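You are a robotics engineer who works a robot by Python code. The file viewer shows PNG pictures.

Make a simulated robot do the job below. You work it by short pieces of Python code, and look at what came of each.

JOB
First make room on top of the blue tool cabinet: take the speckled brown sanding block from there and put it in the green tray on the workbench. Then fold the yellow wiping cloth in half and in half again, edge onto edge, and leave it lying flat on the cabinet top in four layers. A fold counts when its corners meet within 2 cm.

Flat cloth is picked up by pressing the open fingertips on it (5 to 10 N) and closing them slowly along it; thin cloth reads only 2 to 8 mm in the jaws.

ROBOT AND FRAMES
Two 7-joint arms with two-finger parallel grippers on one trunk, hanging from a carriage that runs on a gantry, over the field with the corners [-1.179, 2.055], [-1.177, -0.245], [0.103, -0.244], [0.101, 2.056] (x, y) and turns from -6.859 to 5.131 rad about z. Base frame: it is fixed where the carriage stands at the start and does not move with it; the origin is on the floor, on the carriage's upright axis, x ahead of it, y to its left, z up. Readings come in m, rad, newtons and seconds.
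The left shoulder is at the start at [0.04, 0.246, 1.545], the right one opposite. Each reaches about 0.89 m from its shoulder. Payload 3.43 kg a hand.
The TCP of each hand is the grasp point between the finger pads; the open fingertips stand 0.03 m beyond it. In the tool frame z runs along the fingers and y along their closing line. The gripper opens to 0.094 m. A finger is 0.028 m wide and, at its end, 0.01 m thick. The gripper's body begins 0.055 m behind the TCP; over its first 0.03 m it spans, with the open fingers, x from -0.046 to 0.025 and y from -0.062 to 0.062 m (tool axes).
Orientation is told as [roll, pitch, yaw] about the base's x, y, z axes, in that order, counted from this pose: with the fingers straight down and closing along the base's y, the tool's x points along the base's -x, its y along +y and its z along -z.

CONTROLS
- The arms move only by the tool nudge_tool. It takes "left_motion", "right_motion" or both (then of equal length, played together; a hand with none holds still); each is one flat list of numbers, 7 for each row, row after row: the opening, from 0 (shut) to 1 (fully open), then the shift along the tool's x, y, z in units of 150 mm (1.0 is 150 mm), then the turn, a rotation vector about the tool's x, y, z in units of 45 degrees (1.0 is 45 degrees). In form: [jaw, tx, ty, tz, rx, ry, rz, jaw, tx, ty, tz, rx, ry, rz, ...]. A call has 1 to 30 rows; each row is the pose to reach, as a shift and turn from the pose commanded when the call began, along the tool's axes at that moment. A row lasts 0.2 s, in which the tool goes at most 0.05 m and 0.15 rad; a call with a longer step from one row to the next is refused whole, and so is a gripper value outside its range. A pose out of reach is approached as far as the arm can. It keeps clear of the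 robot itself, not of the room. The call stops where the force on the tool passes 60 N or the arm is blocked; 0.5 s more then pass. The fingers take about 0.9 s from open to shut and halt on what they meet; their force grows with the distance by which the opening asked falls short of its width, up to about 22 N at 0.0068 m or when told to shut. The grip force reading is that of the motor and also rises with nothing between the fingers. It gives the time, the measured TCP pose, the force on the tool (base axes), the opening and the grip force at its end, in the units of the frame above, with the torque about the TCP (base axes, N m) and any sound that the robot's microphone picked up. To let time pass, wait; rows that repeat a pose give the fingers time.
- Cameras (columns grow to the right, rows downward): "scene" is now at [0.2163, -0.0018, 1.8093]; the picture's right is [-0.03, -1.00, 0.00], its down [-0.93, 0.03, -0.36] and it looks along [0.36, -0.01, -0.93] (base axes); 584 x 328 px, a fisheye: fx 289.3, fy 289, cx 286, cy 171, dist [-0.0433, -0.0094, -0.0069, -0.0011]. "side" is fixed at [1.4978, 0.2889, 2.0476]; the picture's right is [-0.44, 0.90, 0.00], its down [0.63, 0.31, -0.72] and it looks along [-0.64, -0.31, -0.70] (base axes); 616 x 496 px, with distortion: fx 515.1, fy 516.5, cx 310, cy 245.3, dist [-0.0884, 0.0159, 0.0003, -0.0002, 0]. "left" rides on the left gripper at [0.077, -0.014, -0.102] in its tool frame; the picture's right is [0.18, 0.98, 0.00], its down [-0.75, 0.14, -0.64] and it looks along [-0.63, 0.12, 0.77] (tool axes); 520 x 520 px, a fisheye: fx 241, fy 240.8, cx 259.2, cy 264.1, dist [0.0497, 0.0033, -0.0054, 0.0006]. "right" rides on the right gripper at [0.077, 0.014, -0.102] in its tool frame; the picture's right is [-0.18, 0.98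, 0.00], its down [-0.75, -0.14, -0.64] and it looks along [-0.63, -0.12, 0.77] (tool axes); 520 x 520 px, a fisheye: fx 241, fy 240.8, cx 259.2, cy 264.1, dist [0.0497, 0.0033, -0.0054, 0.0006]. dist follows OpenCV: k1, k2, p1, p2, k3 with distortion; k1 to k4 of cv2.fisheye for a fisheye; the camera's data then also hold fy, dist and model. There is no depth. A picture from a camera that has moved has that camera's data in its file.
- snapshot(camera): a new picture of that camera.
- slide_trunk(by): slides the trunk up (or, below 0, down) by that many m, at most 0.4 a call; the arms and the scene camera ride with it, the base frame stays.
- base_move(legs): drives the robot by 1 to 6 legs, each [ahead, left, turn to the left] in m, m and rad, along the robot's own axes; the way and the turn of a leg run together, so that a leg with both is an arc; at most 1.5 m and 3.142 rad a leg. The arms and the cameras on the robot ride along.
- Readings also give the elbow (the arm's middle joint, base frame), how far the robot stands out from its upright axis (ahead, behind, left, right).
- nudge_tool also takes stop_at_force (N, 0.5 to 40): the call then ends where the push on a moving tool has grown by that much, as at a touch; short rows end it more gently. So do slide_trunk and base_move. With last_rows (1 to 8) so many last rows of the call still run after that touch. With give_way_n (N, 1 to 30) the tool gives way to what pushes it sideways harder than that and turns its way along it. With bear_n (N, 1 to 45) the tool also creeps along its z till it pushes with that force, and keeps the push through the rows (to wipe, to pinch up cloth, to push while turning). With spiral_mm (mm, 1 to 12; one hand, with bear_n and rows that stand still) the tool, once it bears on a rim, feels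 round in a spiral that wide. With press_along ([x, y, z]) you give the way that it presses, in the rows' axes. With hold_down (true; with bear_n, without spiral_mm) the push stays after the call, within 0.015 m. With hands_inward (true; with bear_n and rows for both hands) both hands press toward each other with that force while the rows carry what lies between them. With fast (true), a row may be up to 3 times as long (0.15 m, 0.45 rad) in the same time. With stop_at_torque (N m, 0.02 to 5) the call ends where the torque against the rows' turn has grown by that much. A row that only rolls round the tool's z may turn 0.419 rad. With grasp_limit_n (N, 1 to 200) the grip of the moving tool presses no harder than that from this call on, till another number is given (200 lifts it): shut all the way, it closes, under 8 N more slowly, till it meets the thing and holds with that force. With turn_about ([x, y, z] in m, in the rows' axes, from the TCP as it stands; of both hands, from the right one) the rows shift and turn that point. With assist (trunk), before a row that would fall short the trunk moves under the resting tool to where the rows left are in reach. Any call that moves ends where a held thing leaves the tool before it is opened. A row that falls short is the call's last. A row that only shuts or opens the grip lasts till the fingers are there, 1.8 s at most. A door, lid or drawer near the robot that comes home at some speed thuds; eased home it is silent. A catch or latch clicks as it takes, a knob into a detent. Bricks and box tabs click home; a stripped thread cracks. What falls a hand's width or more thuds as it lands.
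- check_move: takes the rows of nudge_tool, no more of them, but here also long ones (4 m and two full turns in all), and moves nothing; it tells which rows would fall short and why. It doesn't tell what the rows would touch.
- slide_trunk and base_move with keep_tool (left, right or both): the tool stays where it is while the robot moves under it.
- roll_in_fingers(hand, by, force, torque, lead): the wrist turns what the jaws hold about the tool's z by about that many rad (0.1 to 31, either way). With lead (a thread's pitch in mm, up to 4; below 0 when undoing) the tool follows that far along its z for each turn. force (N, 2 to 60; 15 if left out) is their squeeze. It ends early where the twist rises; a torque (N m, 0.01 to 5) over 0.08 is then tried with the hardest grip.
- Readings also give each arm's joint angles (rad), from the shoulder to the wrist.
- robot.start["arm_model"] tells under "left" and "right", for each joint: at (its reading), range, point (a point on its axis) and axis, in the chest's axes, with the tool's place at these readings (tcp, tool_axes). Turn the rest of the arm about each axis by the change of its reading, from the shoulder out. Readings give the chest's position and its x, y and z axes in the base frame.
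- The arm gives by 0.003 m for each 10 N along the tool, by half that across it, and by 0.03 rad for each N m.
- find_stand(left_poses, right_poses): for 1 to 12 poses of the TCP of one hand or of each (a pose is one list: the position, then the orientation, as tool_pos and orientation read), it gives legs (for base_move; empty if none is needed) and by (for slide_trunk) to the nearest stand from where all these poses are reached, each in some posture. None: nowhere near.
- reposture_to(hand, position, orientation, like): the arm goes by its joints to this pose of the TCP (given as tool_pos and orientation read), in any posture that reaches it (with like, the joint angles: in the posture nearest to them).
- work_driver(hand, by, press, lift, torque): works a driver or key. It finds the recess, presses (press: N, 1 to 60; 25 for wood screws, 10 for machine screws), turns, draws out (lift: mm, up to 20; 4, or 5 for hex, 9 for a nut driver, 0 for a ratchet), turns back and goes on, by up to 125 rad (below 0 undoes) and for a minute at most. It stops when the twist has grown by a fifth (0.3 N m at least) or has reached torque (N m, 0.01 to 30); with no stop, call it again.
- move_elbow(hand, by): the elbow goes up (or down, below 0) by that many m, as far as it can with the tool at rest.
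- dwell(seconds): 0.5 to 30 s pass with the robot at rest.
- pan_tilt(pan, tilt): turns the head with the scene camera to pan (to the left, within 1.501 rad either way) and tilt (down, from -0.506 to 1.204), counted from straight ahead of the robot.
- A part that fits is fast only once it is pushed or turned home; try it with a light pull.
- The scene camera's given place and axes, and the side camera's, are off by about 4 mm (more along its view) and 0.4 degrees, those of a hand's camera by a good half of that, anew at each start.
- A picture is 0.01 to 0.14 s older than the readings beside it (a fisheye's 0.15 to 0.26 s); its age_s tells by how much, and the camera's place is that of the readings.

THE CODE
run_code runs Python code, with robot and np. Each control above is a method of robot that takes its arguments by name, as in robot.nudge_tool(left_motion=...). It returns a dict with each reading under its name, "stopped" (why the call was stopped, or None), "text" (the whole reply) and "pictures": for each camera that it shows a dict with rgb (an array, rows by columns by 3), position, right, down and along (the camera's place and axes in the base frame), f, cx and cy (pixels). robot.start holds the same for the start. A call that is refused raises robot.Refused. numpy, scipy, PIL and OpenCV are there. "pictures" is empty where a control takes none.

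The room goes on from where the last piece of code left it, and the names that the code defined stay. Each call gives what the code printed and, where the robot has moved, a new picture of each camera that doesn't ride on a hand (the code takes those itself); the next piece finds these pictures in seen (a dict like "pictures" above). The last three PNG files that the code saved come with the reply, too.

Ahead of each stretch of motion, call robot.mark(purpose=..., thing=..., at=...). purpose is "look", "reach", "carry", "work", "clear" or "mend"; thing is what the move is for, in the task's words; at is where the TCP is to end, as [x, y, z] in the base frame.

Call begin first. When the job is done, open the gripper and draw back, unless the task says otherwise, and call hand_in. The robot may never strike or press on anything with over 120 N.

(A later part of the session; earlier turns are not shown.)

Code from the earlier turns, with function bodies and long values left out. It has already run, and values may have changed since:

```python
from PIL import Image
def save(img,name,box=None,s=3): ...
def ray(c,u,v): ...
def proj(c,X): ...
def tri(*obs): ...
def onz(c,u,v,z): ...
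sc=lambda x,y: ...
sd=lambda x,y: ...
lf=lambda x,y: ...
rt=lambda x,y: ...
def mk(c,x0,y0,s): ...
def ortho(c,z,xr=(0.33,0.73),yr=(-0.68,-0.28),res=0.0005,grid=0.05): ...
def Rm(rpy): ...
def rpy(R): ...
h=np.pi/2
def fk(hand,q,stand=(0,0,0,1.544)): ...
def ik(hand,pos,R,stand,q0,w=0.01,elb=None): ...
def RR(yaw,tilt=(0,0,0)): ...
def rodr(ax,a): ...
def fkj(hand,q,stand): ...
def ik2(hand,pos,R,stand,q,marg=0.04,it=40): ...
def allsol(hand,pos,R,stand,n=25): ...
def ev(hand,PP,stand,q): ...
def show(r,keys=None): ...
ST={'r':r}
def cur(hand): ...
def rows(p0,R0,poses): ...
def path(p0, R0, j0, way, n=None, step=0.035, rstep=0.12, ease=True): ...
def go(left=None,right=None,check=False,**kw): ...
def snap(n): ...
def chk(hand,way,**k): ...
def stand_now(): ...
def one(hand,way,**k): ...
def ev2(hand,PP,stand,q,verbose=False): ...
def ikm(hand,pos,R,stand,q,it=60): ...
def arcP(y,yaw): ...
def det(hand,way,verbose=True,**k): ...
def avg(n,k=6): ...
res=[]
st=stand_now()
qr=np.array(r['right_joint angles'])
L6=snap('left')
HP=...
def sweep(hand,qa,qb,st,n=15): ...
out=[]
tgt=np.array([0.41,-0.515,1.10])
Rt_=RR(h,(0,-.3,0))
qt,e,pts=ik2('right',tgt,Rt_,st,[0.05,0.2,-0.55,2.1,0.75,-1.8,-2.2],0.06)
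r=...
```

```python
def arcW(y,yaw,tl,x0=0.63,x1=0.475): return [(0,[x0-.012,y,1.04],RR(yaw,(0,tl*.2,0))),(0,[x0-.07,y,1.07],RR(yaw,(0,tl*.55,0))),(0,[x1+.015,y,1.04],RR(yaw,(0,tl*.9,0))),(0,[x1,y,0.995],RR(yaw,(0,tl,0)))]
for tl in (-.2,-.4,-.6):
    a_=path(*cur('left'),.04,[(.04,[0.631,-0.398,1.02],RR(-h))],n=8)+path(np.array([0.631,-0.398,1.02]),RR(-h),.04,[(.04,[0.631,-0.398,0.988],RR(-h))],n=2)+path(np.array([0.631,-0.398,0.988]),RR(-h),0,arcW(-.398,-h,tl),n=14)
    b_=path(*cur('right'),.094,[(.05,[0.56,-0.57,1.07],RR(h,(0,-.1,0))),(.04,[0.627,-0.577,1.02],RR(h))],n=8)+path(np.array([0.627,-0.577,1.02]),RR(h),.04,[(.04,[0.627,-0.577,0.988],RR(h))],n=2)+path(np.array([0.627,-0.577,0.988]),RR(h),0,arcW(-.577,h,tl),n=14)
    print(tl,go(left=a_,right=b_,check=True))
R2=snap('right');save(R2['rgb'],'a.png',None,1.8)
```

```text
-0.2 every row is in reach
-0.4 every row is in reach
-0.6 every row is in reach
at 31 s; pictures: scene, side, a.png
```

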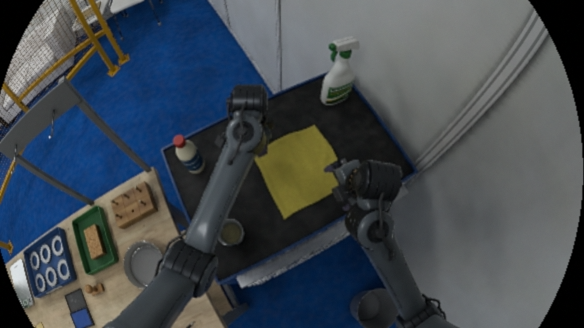

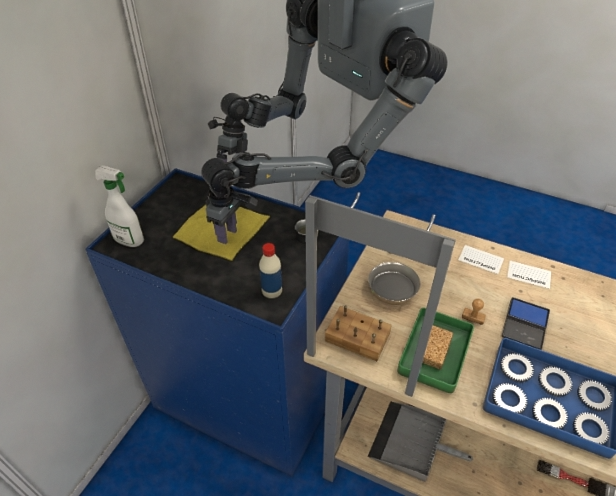

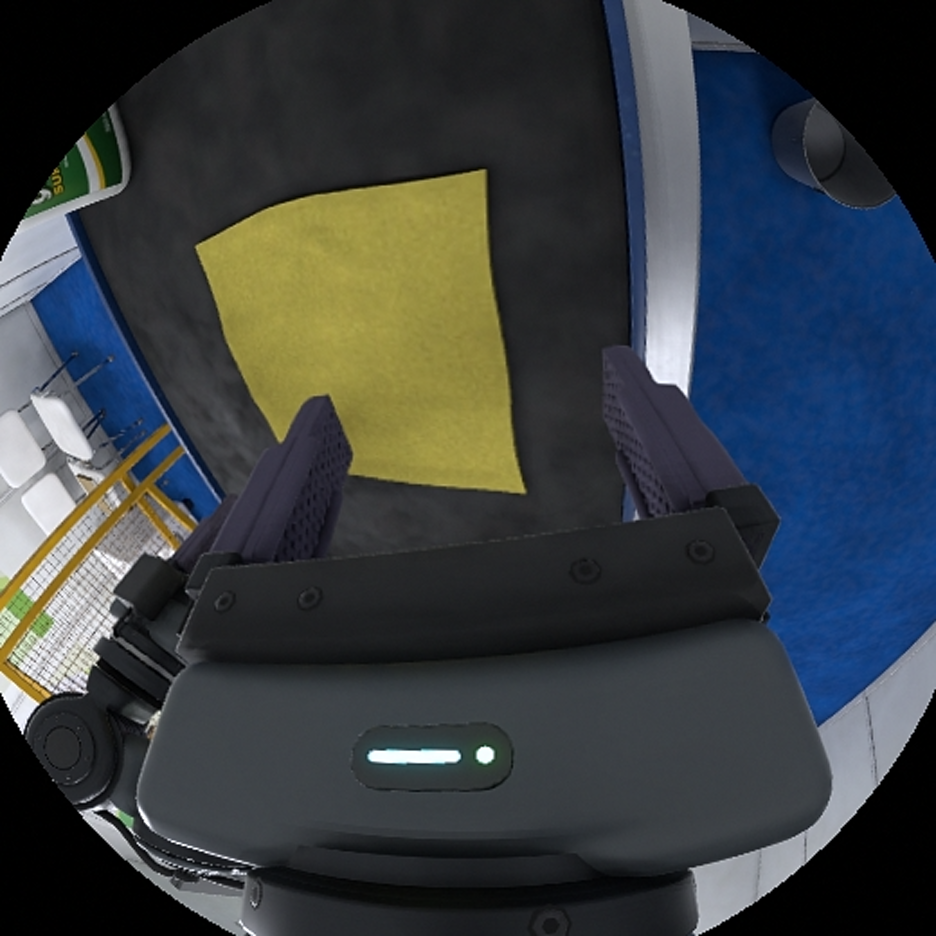

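```python
robot.mark(purpose='reach',thing='yellow wiping cloth, both far corners',at=[0.627,-0.577,0.992])
a_=path(*cur('left'),.04,[(.04,[0.630,-0.398,1.015],RR(-h))],n=10)
b_=path(*cur('right'),.094,[(.05,[0.56,-0.57,1.065],RR(h,(0,-.1,0))),(.04,[0.627,-0.577,1.015],RR(h))],n=10)
r=go(left=a_,right=b_);show(r)
L7=snap('left');R7=snap('right')
save(np.hstack([L7['rgb'],R7['rgb']]),'a.png',None,1.6)
Image.fromarray(np.hstack([ortho(L7,0.964,(0.56,0.70),(-0.47,-0.33),0.0002,0.01),ortho(R7,0.964,(0.56,0.70),(-0.65,-0.51),0.0002,0.01)])).save('b.png')
```

```text
stopped None
time_s 34.1
left_tool_pos [0.6293, -0.398, 1.0153]
left_orientation [-0.003, -0.005, -1.567]
left_force [1.1, 0.0, 0.7]
left_gripper_width 0.0404
left_grip_force 0.2
left_joint angles [0.494, -0.164, -0.36, 1.161, 0.333, -1.684, -1.037]
left_elbow [0.378, -0.142, 1.199]
right_tool_pos [0.6298, -0.5791, 1.0136]
right_orientation [0.004, -0.008, 1.575]
right_force [-0.5, 0.5, 0.4]
right_gripper_width 0.0397
right_grip_force 0.0
right_joint angles [0.829, -0.239, -0.14, 0.602, 0.417, -1.45, -2.189]
right_elbow [0.2926, -0.4832, 1.2787]
robot x, y, heading [0.0943, -0.2002, -0.47]
chest position [0.0966, -0.2024, 1.4762]
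at 34 s; pictures: scene, side, a.png, b.png
```

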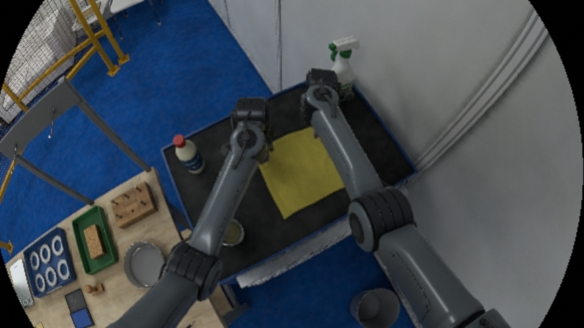

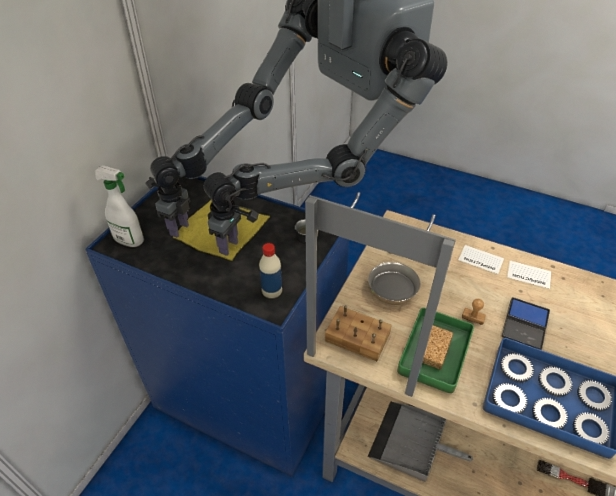

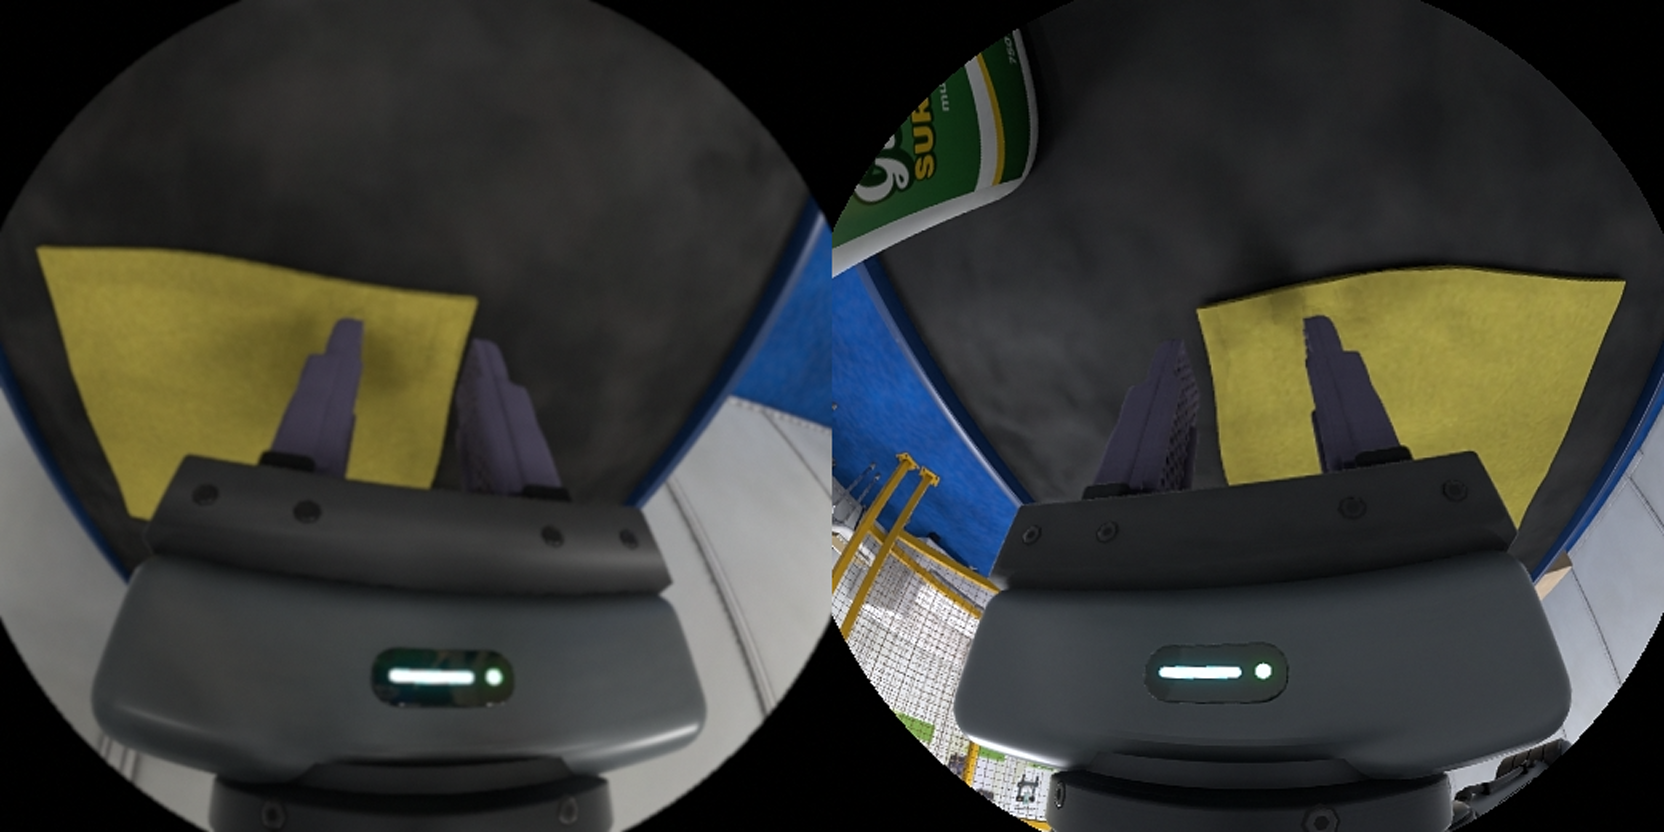

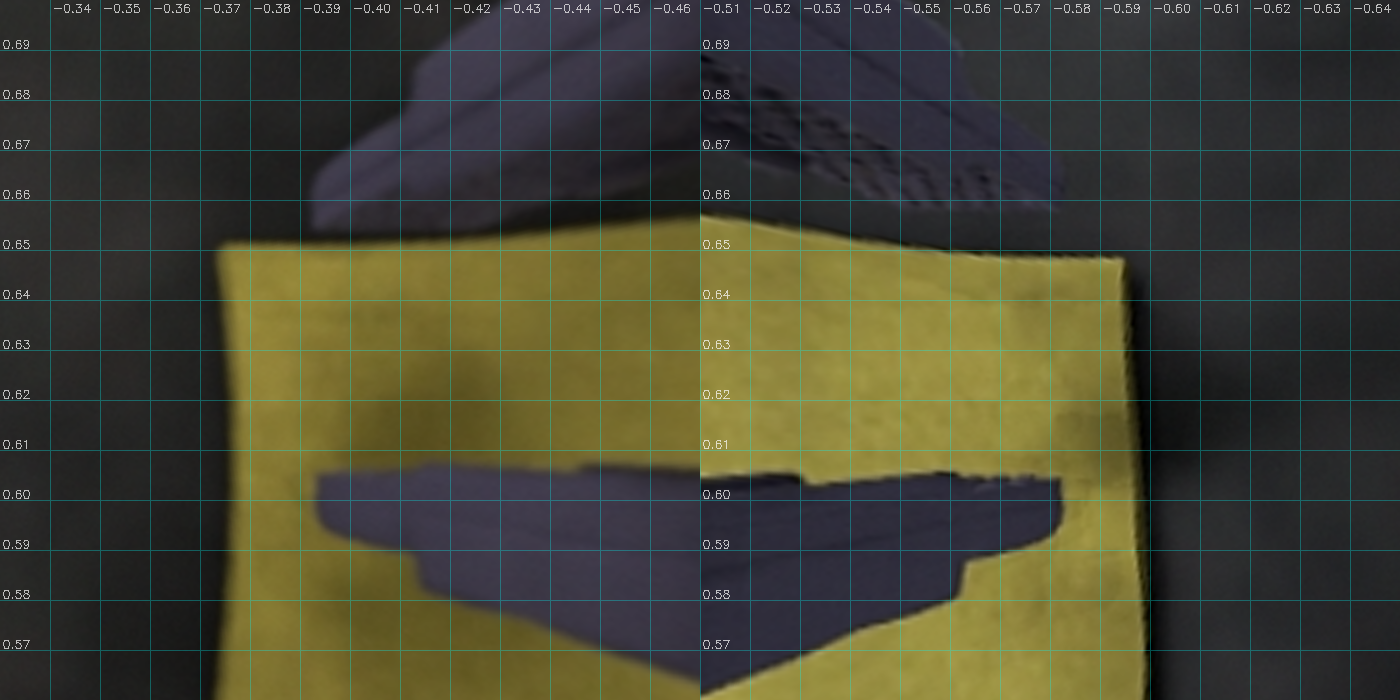

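```python
pL=np.array([0.627,-0.396,0.998]);pR=np.array([0.6225,-0.576,0.998])
a_=path(*cur('left'),.04,[(.04,pL,RR(-h))],n=3);b_=path(*cur('right'),.04,[(.04,pR,RR(h))],n=3)
r=go(left=a_,right=b_);show(r)
def still(j,n): return [x for _ in range(n) for x in [j/0.094,0,0,0,0,0,0]]
r=robot.nudge_tool(left_motion=still(.04,3),right_motion=still(.04,3),bear_n=7);ST['r']=r;print(r['text'])
L8=snap('left');R8=snap('right')
save(np.hstack([L8['rgb'][130:330,130:400],R8['rgb'][130:330,130:400]]),'a.png',None,3.2)
```

```text
stopped None
time_s 35.2
left_tool_pos [0.6278, -0.3958, 0.9972]
left_orientation [0.002, 0.003, -1.577]
left_force [-0.7, 0.5, -0.7]
left_gripper_width 0.0404
left_grip_force 0.2
left_joint angles [0.485, -0.166, -0.356, 1.122, 0.323, -1.637, -1.037]
left_elbow [0.3754, -0.1404, 1.1941]
right_tool_pos [0.6206, -0.5728, 0.9982]
right_orientation [-0.001, 0.005, 1.566]
right_force [-1.0, 0.2, -0.5]
right_gripper_width 0.0397
right_grip_force 0.0
right_joint angles [0.771, -0.236, -0.162, 0.656, 0.436, -1.438, -2.189]
right_elbow [0.2834, -0.4817, 1.2614]
robot x, y, heading [0.0944, -0.2002, -0.47]
chest position [0.0966, -0.2023, 1.4762]
time_s: 36.0
left_tool_pos: [0.6281, -0.3964, 0.9934]
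left_orientation: [0.002, 0.003, -1.577]
left_force: [-1.6, 0.8, 7.9]
left_mean force: [-0.74, 0.32, 3.53]
left_torque: [0.02, 0.15, -0.03]
left_gripper_width: 0.0404
left_grip_force: 0.0
left_joint angles: [0.487, -0.169, -0.351, 1.108, 0.319, -1.627, -1.037]
left_elbow: [0.376, -0.144, 1.1959]
right_tool_pos: [0.6208, -0.5746, 0.9944]
right_orientation: [-0.001, 0.005, 1.566]
right_force: [-2.2, -0.5, 6.3]
right_mean force: [-0.1, 0.21, 2.37]
right_torque: [-0.02, 0.09, 0.0]
right_gripper_width: 0.0396
right_grip_force: 0.1
right_joint angles: [0.782, -0.237, -0.152, 0.625, 0.422, -1.417, -2.178]
right_elbow: [0.2823, -0.4819, 1.2659]
left joints allow a turn about the tool's z of: [4.712, -1.571]
right joints allow a turn about the tool's z of: [5.585, -1.92]
trunk travel left (down, up): [-0.629, 0.152]
robot x, y, heading: [0.0943, -0.2001, -0.47]
stands out: [0.69, 0.094, 0.312, 0.315]
chest position: [0.0968, -0.2025, 1.4764]
chest axes: [[0.8917, -0.4527, 0.0005], [0.4527, 0.8917, 0.0], [-0.0004, 0.0002, 1.0]]
head pan, tilt: [-0.031, 1.201]
at 36 s; pictures: scene, side, a.png
```

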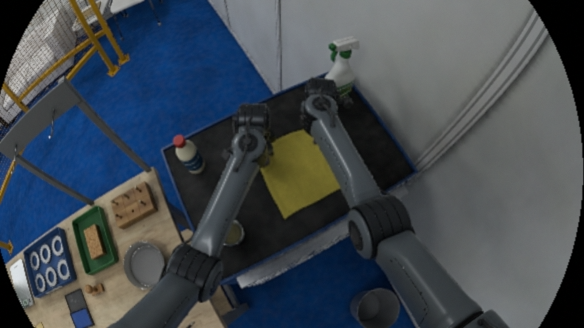

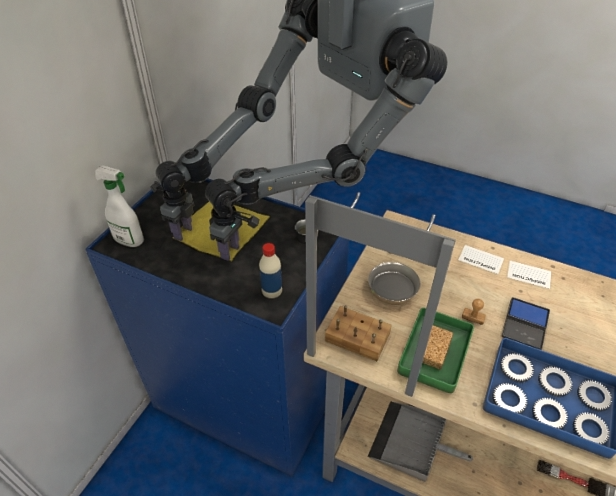

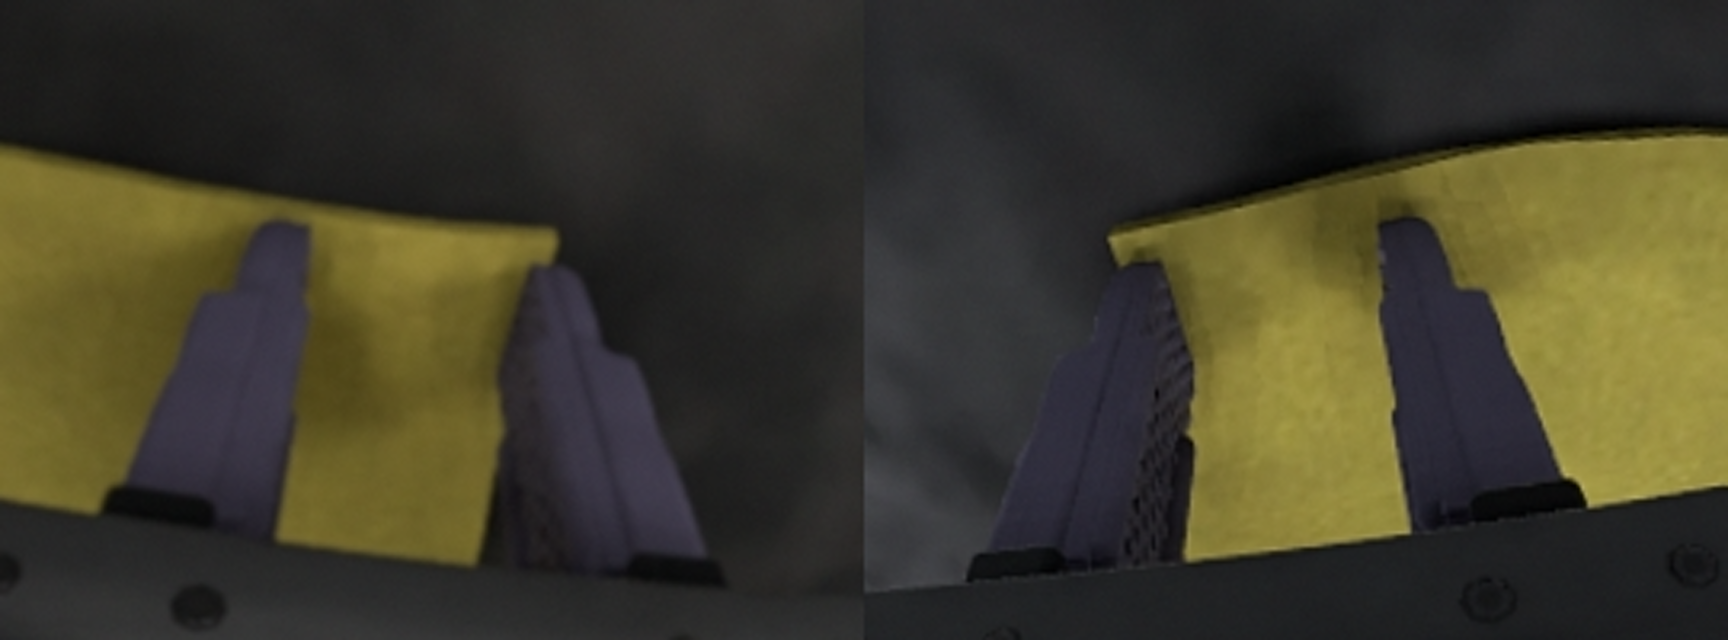

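```python
cl=[x for j in (0.035,0.03,0.025,0.02,0.015,0.01,0.005,0,0) for x in [j/0.094,0,0,0,0,0,0]]
r=robot.nudge_tool(left_motion=cl,right_motion=cl,bear_n=7,grasp_limit_n=200);ST['r']=r;show(r)
L9=snap('left');R9=snap('right');S2=avg('scene');D2=avg('side')
save(np.hstack([L9['rgb'][130:330,130:400],R9['rgb'][130:330,130:400]]),'a.png',None,3.2)
Image.fromarray(np.hstack([ortho(c_,0.964,(0.38,0.70),(-0.64,-0.32),0.0004,0.02) for c_ in (S2,D2)])).save('b.png')
save(np.hstack([L9['rgb'],R9['rgb']]),'c.png',None,1.6)
```

```text
stopped None
time_s 45.2
left_tool_pos [0.6295, -0.3979, 0.9933]
left_orientation [0.002, 0.005, -1.579]
left_force [-0.7, 0.8, 7.9]
left_gripper_width 0.0086
left_grip_force 13.0
left_joint angles [0.489, -0.171, -0.347, 1.103, 0.312, -1.625, -1.035]
left_elbow [0.376, -0.144, 1.1959]
right_tool_pos [0.6219, -0.5757, 0.9944]
right_orientation [-0.009, 0.005, 1.575]
right_force [1.8, 0.2, 7.1]
right_gripper_width 0.0082
right_grip_force 10.3
right_joint angles [0.778, -0.236, -0.15, 0.632, 0.412, -1.414, -2.178]
right_elbow [0.2855, -0.4764, 1.2634]
robot x, y, heading [0.0944, -0.2001, -0.47]
chest position [0.0974, -0.2018, 1.4763]
at 45 s; pictures: scene, side, a.png, b.png, c.png
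```

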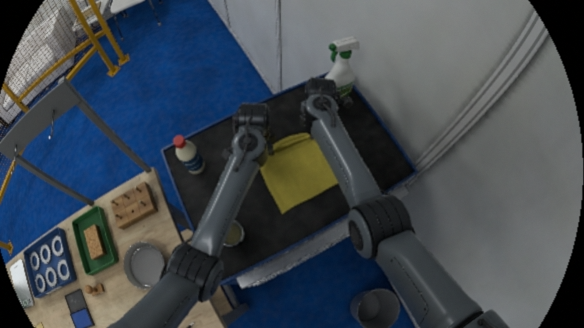

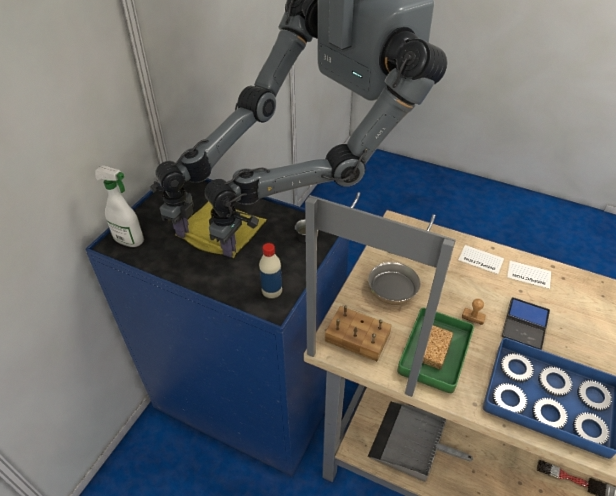

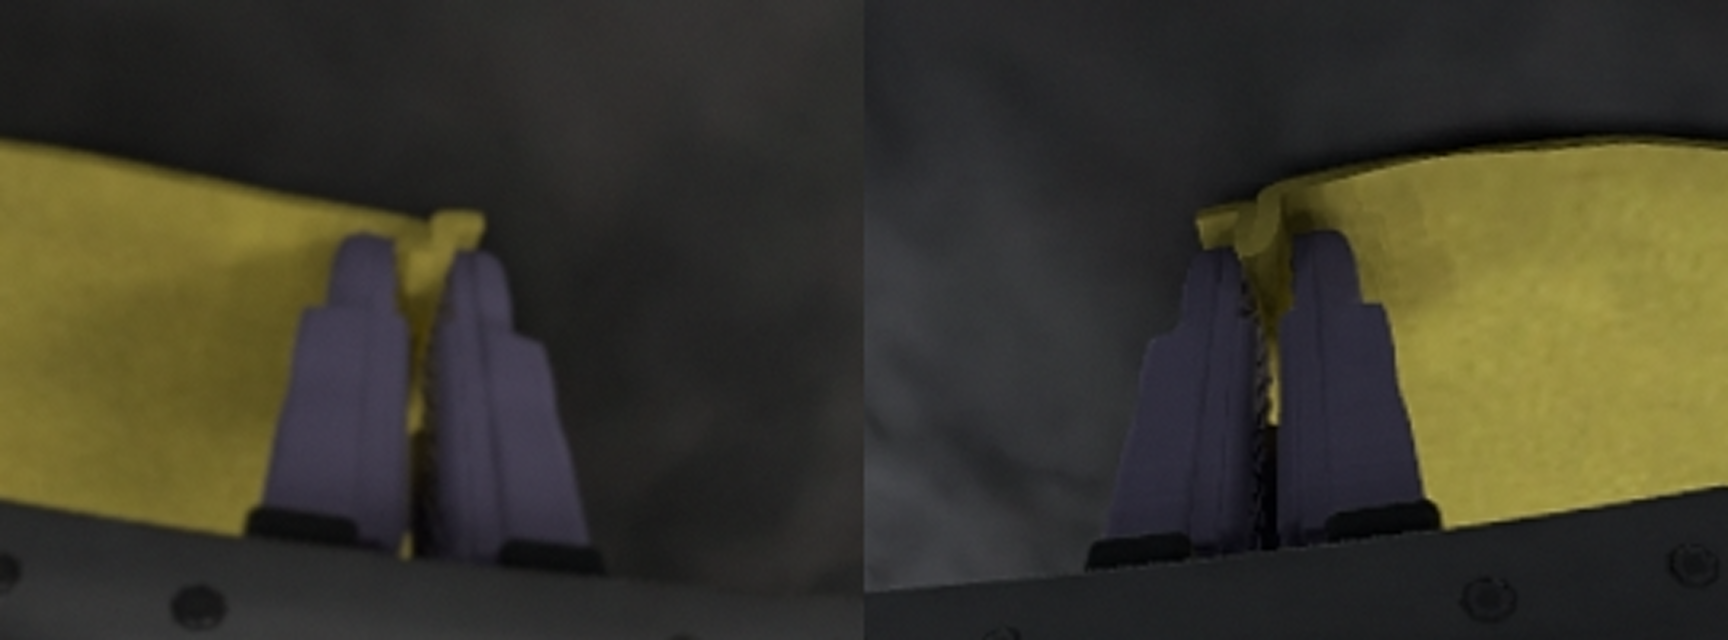

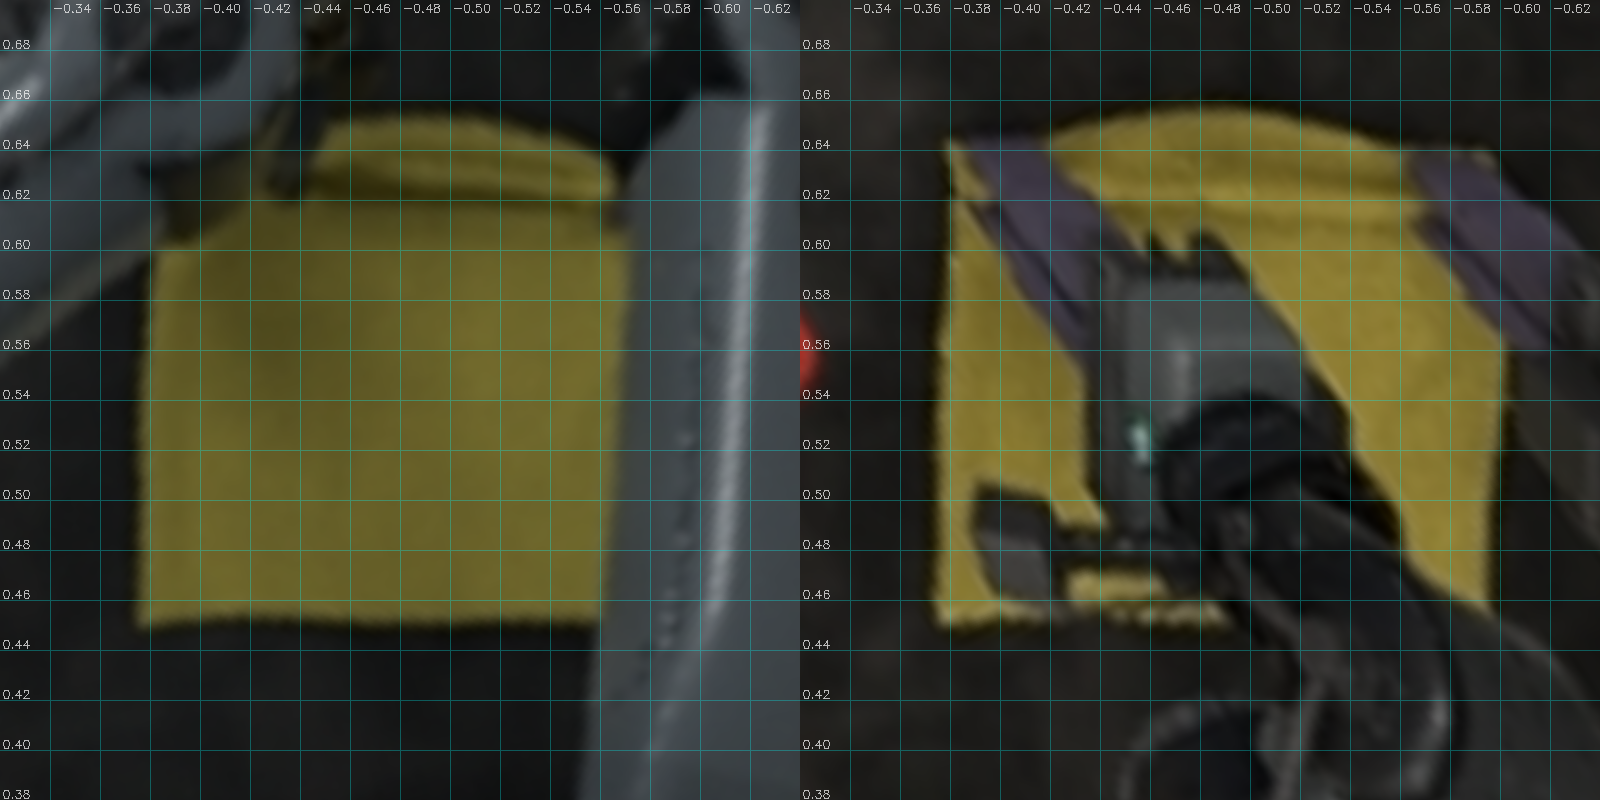

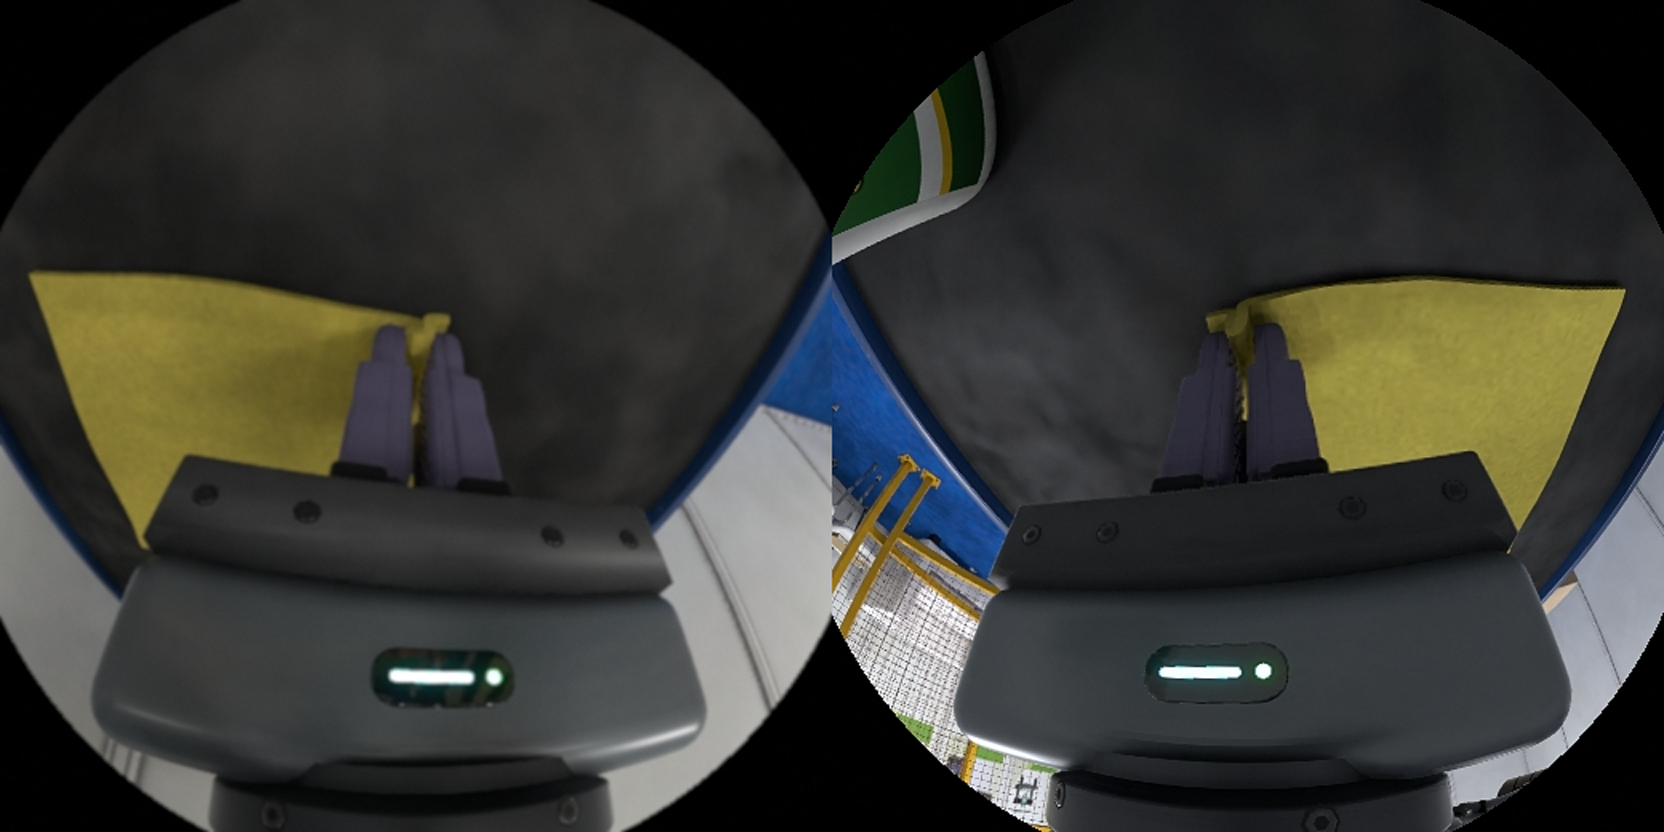

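```python
def tipw(j,tip,R): return (j,np.array(tip)-0.03*R[:,2],R)
robot.mark(purpose='work',thing='yellow wiping cloth, first fold',at=[0.483,-0.396,1.005])
prof=[(0.0,0.992,-.08),(0.25,1.018,-.22),(0.54,1.027,-.38),(0.84,1.011,-.52),(1.0,0.986,-.6)]
def arc(x0,y0,x1,y1,yaw):
    return [tipw(0,[x0+(x1-x0)*max(u,0.06),y0+(y1-y0)*u,z],RR(yaw,(0,tl,0))) for u,z,tl in prof]
a_=path(*cur('left'),0,arc(0.6295,-0.398,0.499,-0.396,-h),n=18)
b_=path(*cur('right'),0,arc(0.622,-0.5757,0.501,-0.5745,h),n=18)
t=go(left=a_,right=b_,check=True);print(t)
def look(z=0.966,box=(0.38,0.70,-0.64,-0.32)):
    global Lc,Rc,Sc,Dc
    Lc=snap('left');Rc=snap('right');Sc=avg('scene');Dc=avg('side')
    save(np.hstack([Lc['rgb'],Rc['rgb']]),'a.png',None,1.7)
    Image.fromarray(np.hstack([ortho(c_,z,box[:2],box[2:],0.0004,0.02) for c_ in (Sc,Dc)])).save('b.png')
    save(Dc['rgb'],'c.png',(150,150,310,280),7)
if 'every' in t:
    r=go(left=a_,right=b_);show(r);look()
```

```text
every row is in reach
stopped None
time_s 50.2
left_tool_pos [0.4806, -0.3972, 1.0085]
left_orientation [0.594, -0.001, -1.564]
left_force [-0.1, 0.6, -0.6]
left_gripper_width 0.0083
left_grip_force 12.7
left_joint angles [0.611, 0.215, -1.506, 1.627, 0.55, -1.693, -0.225]
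left_elbow [0.4376, -0.0497, 1.1985]
right_tool_pos [0.481, -0.5704, 1.0054]
right_orientation [-0.596, 0.0, 1.564]
right_force [0.5, 0.5, 0.1]
right_gripper_width 0.0067
right_grip_force 7.0
right_joint angles [-0.01, 0.01, -0.003, 1.747, -0.623, -1.114, -1.381]
right_elbow [0.0467, -0.4561, 1.1361]
robot x, y, heading [0.0943, -0.2001, -0.47]
chest position [0.0969, -0.2015, 1.4764]
at 50 s; pictures: scene, side, a.png, b.png, c.png
```

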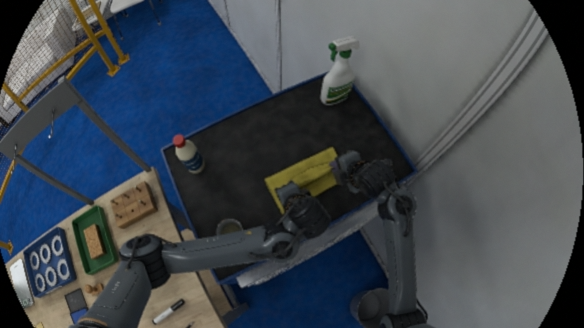

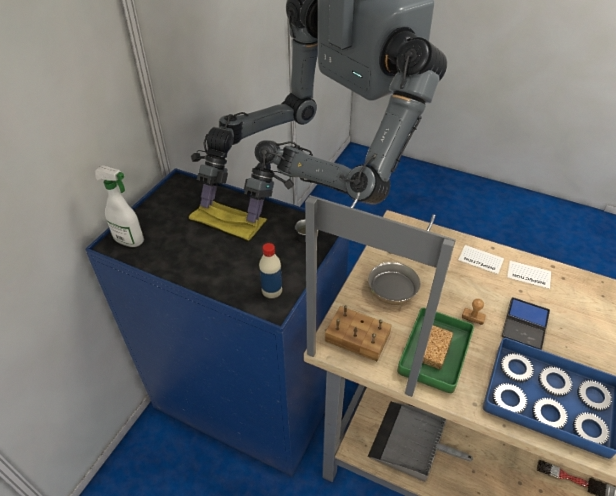

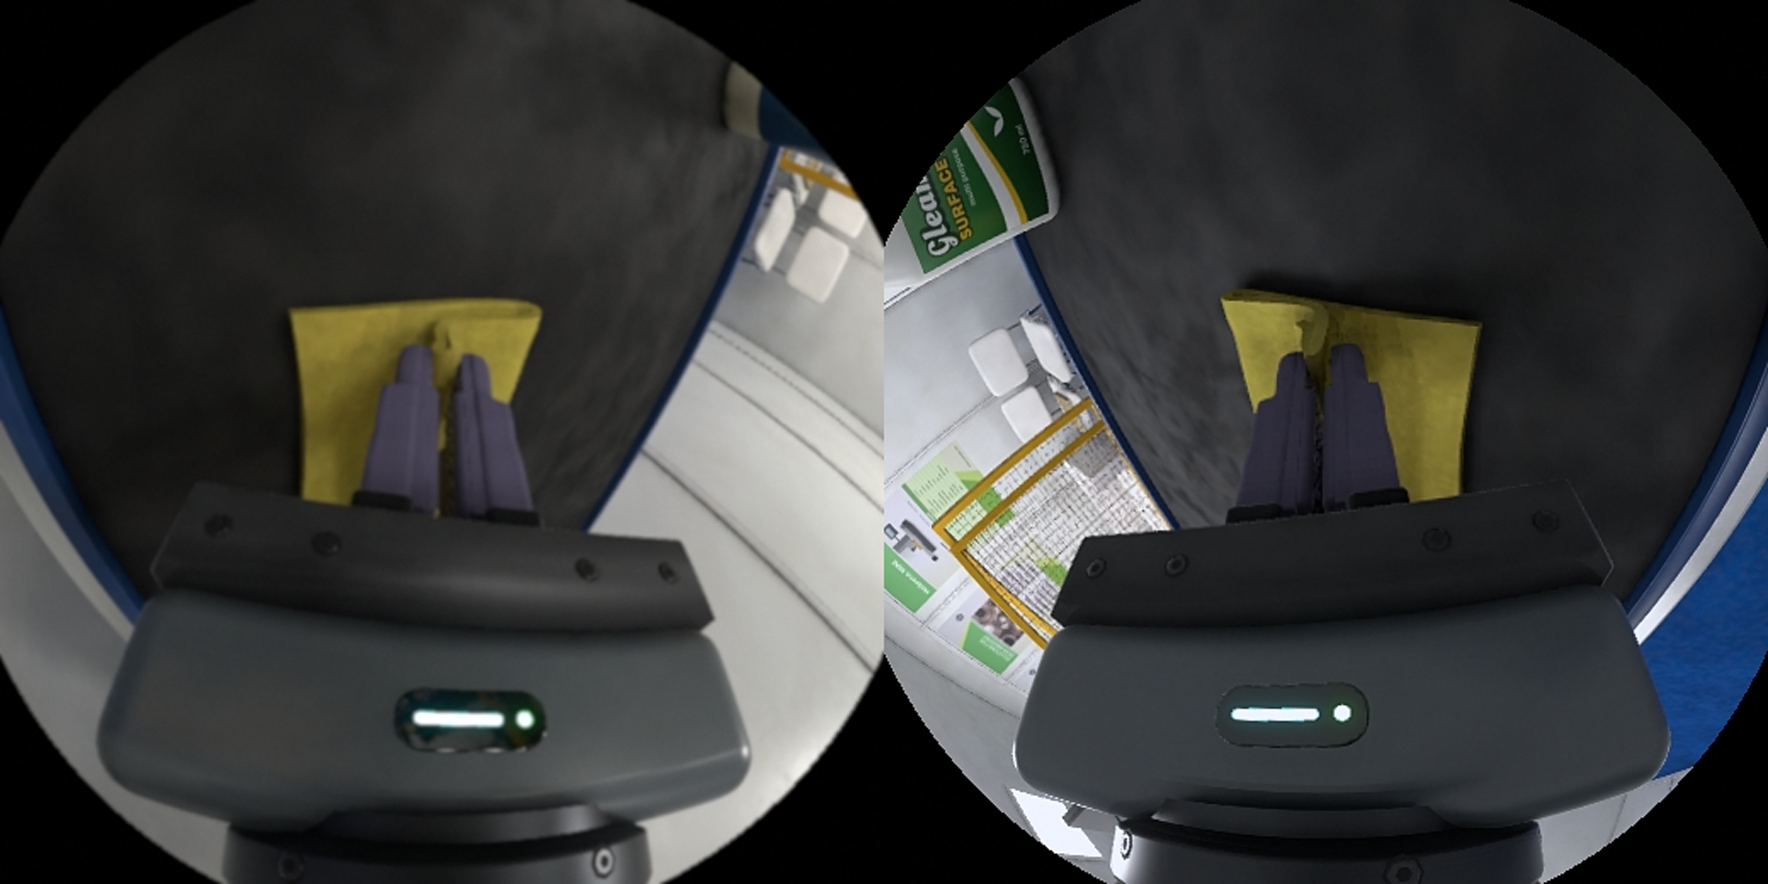

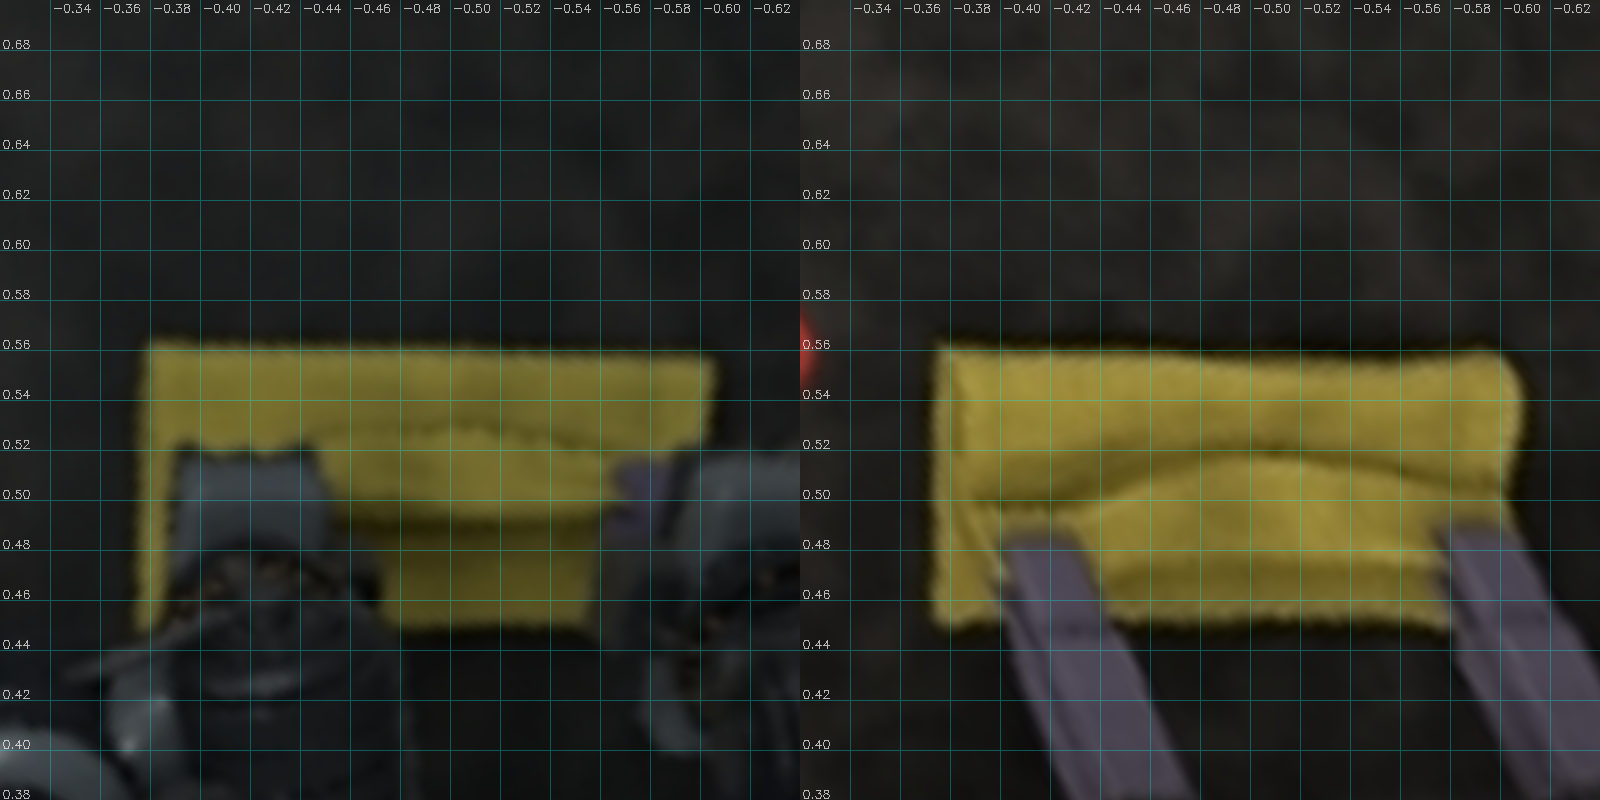

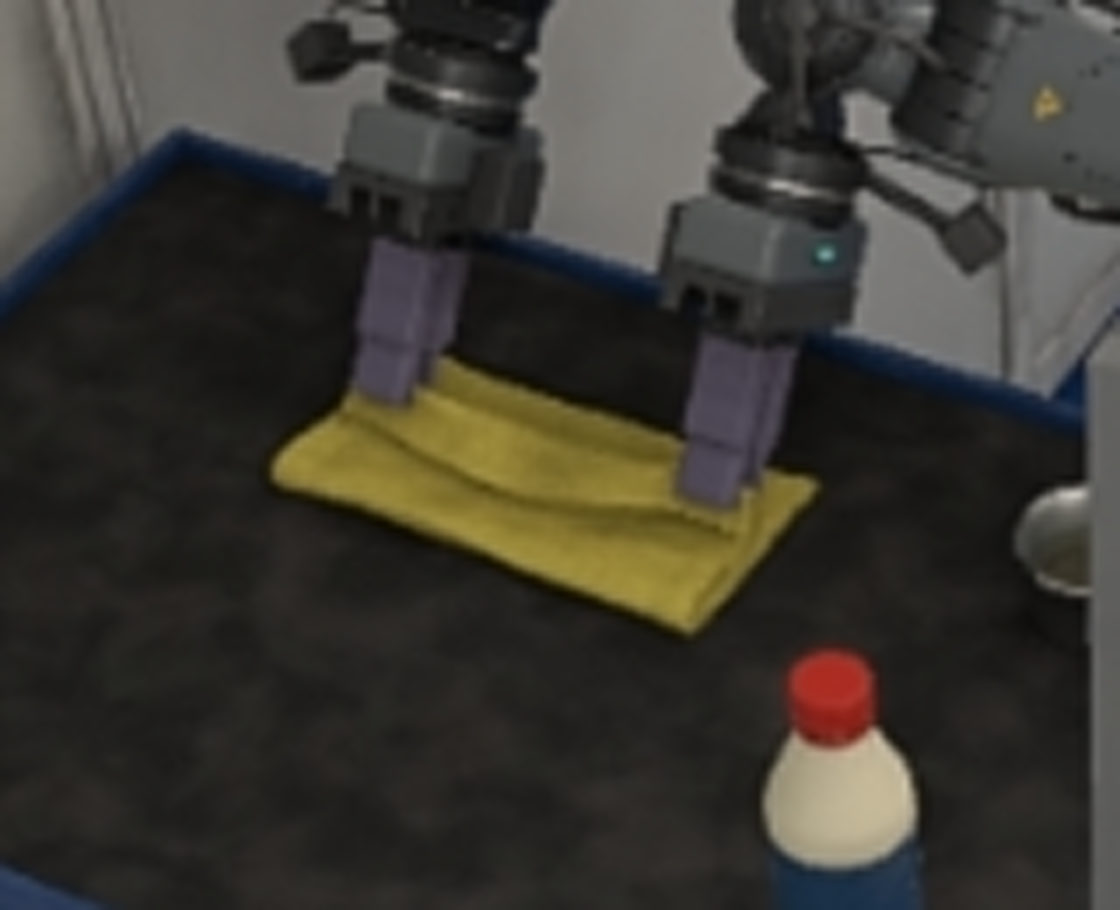

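```python
robot.mark(purpose='clear',thing='yellow wiping cloth, first fold',at=[0.44,-0.397,1.05])
pl,Rl=cur('left');pr,Rr=cur('right')
a_=[(j,pl+np.array([-.001,0,0.001])*u,Rl) for j,u in ((0,1),(0.018,1),(0.034,1))]
b_=[(j,pr+np.array([-.001,-.003,0.004])*u,Rr) for j,u in ((0,1),(0.018,1),(0.034,1))]
r=go(left=a_,right=b_);show(r);look()
save(np.hstack([Lc['rgb'][130:330,130:400],Rc['rgb'][130:330,130:400]]),'a.png',None,3.2)
```

```text
stopped None
time_s 51.3
left_tool_pos [0.4798, -0.3946, 1.0077]
left_orientation [0.603, -0.003, -1.566]
left_force [0.0, 0.4, 0.4]
left_gripper_width 0.0343
left_grip_force 0.0
left_joint angles [0.618, 0.22, -1.525, 1.632, 0.553, -1.693, -0.211]
left_elbow [0.4396, -0.054, 1.2017]
right_tool_pos [0.4801, -0.5721, 1.0085]
right_orientation [-0.596, 0.0, 1.564]
right_force [0.5, -0.2, -1.1]
right_gripper_width 0.0338
right_grip_force 0.1
right_joint angles [-0.009, 0.003, 0.01, 1.754, -0.642, -1.122, -1.377]
right_elbow [0.0461, -0.4528, 1.1393]
robot x, y, heading [0.0944, -0.2002, -0.47]
chest position [0.0964, -0.2017, 1.4754]
at 51 s; pictures: scene, side, b.png, c.png, a.png
```

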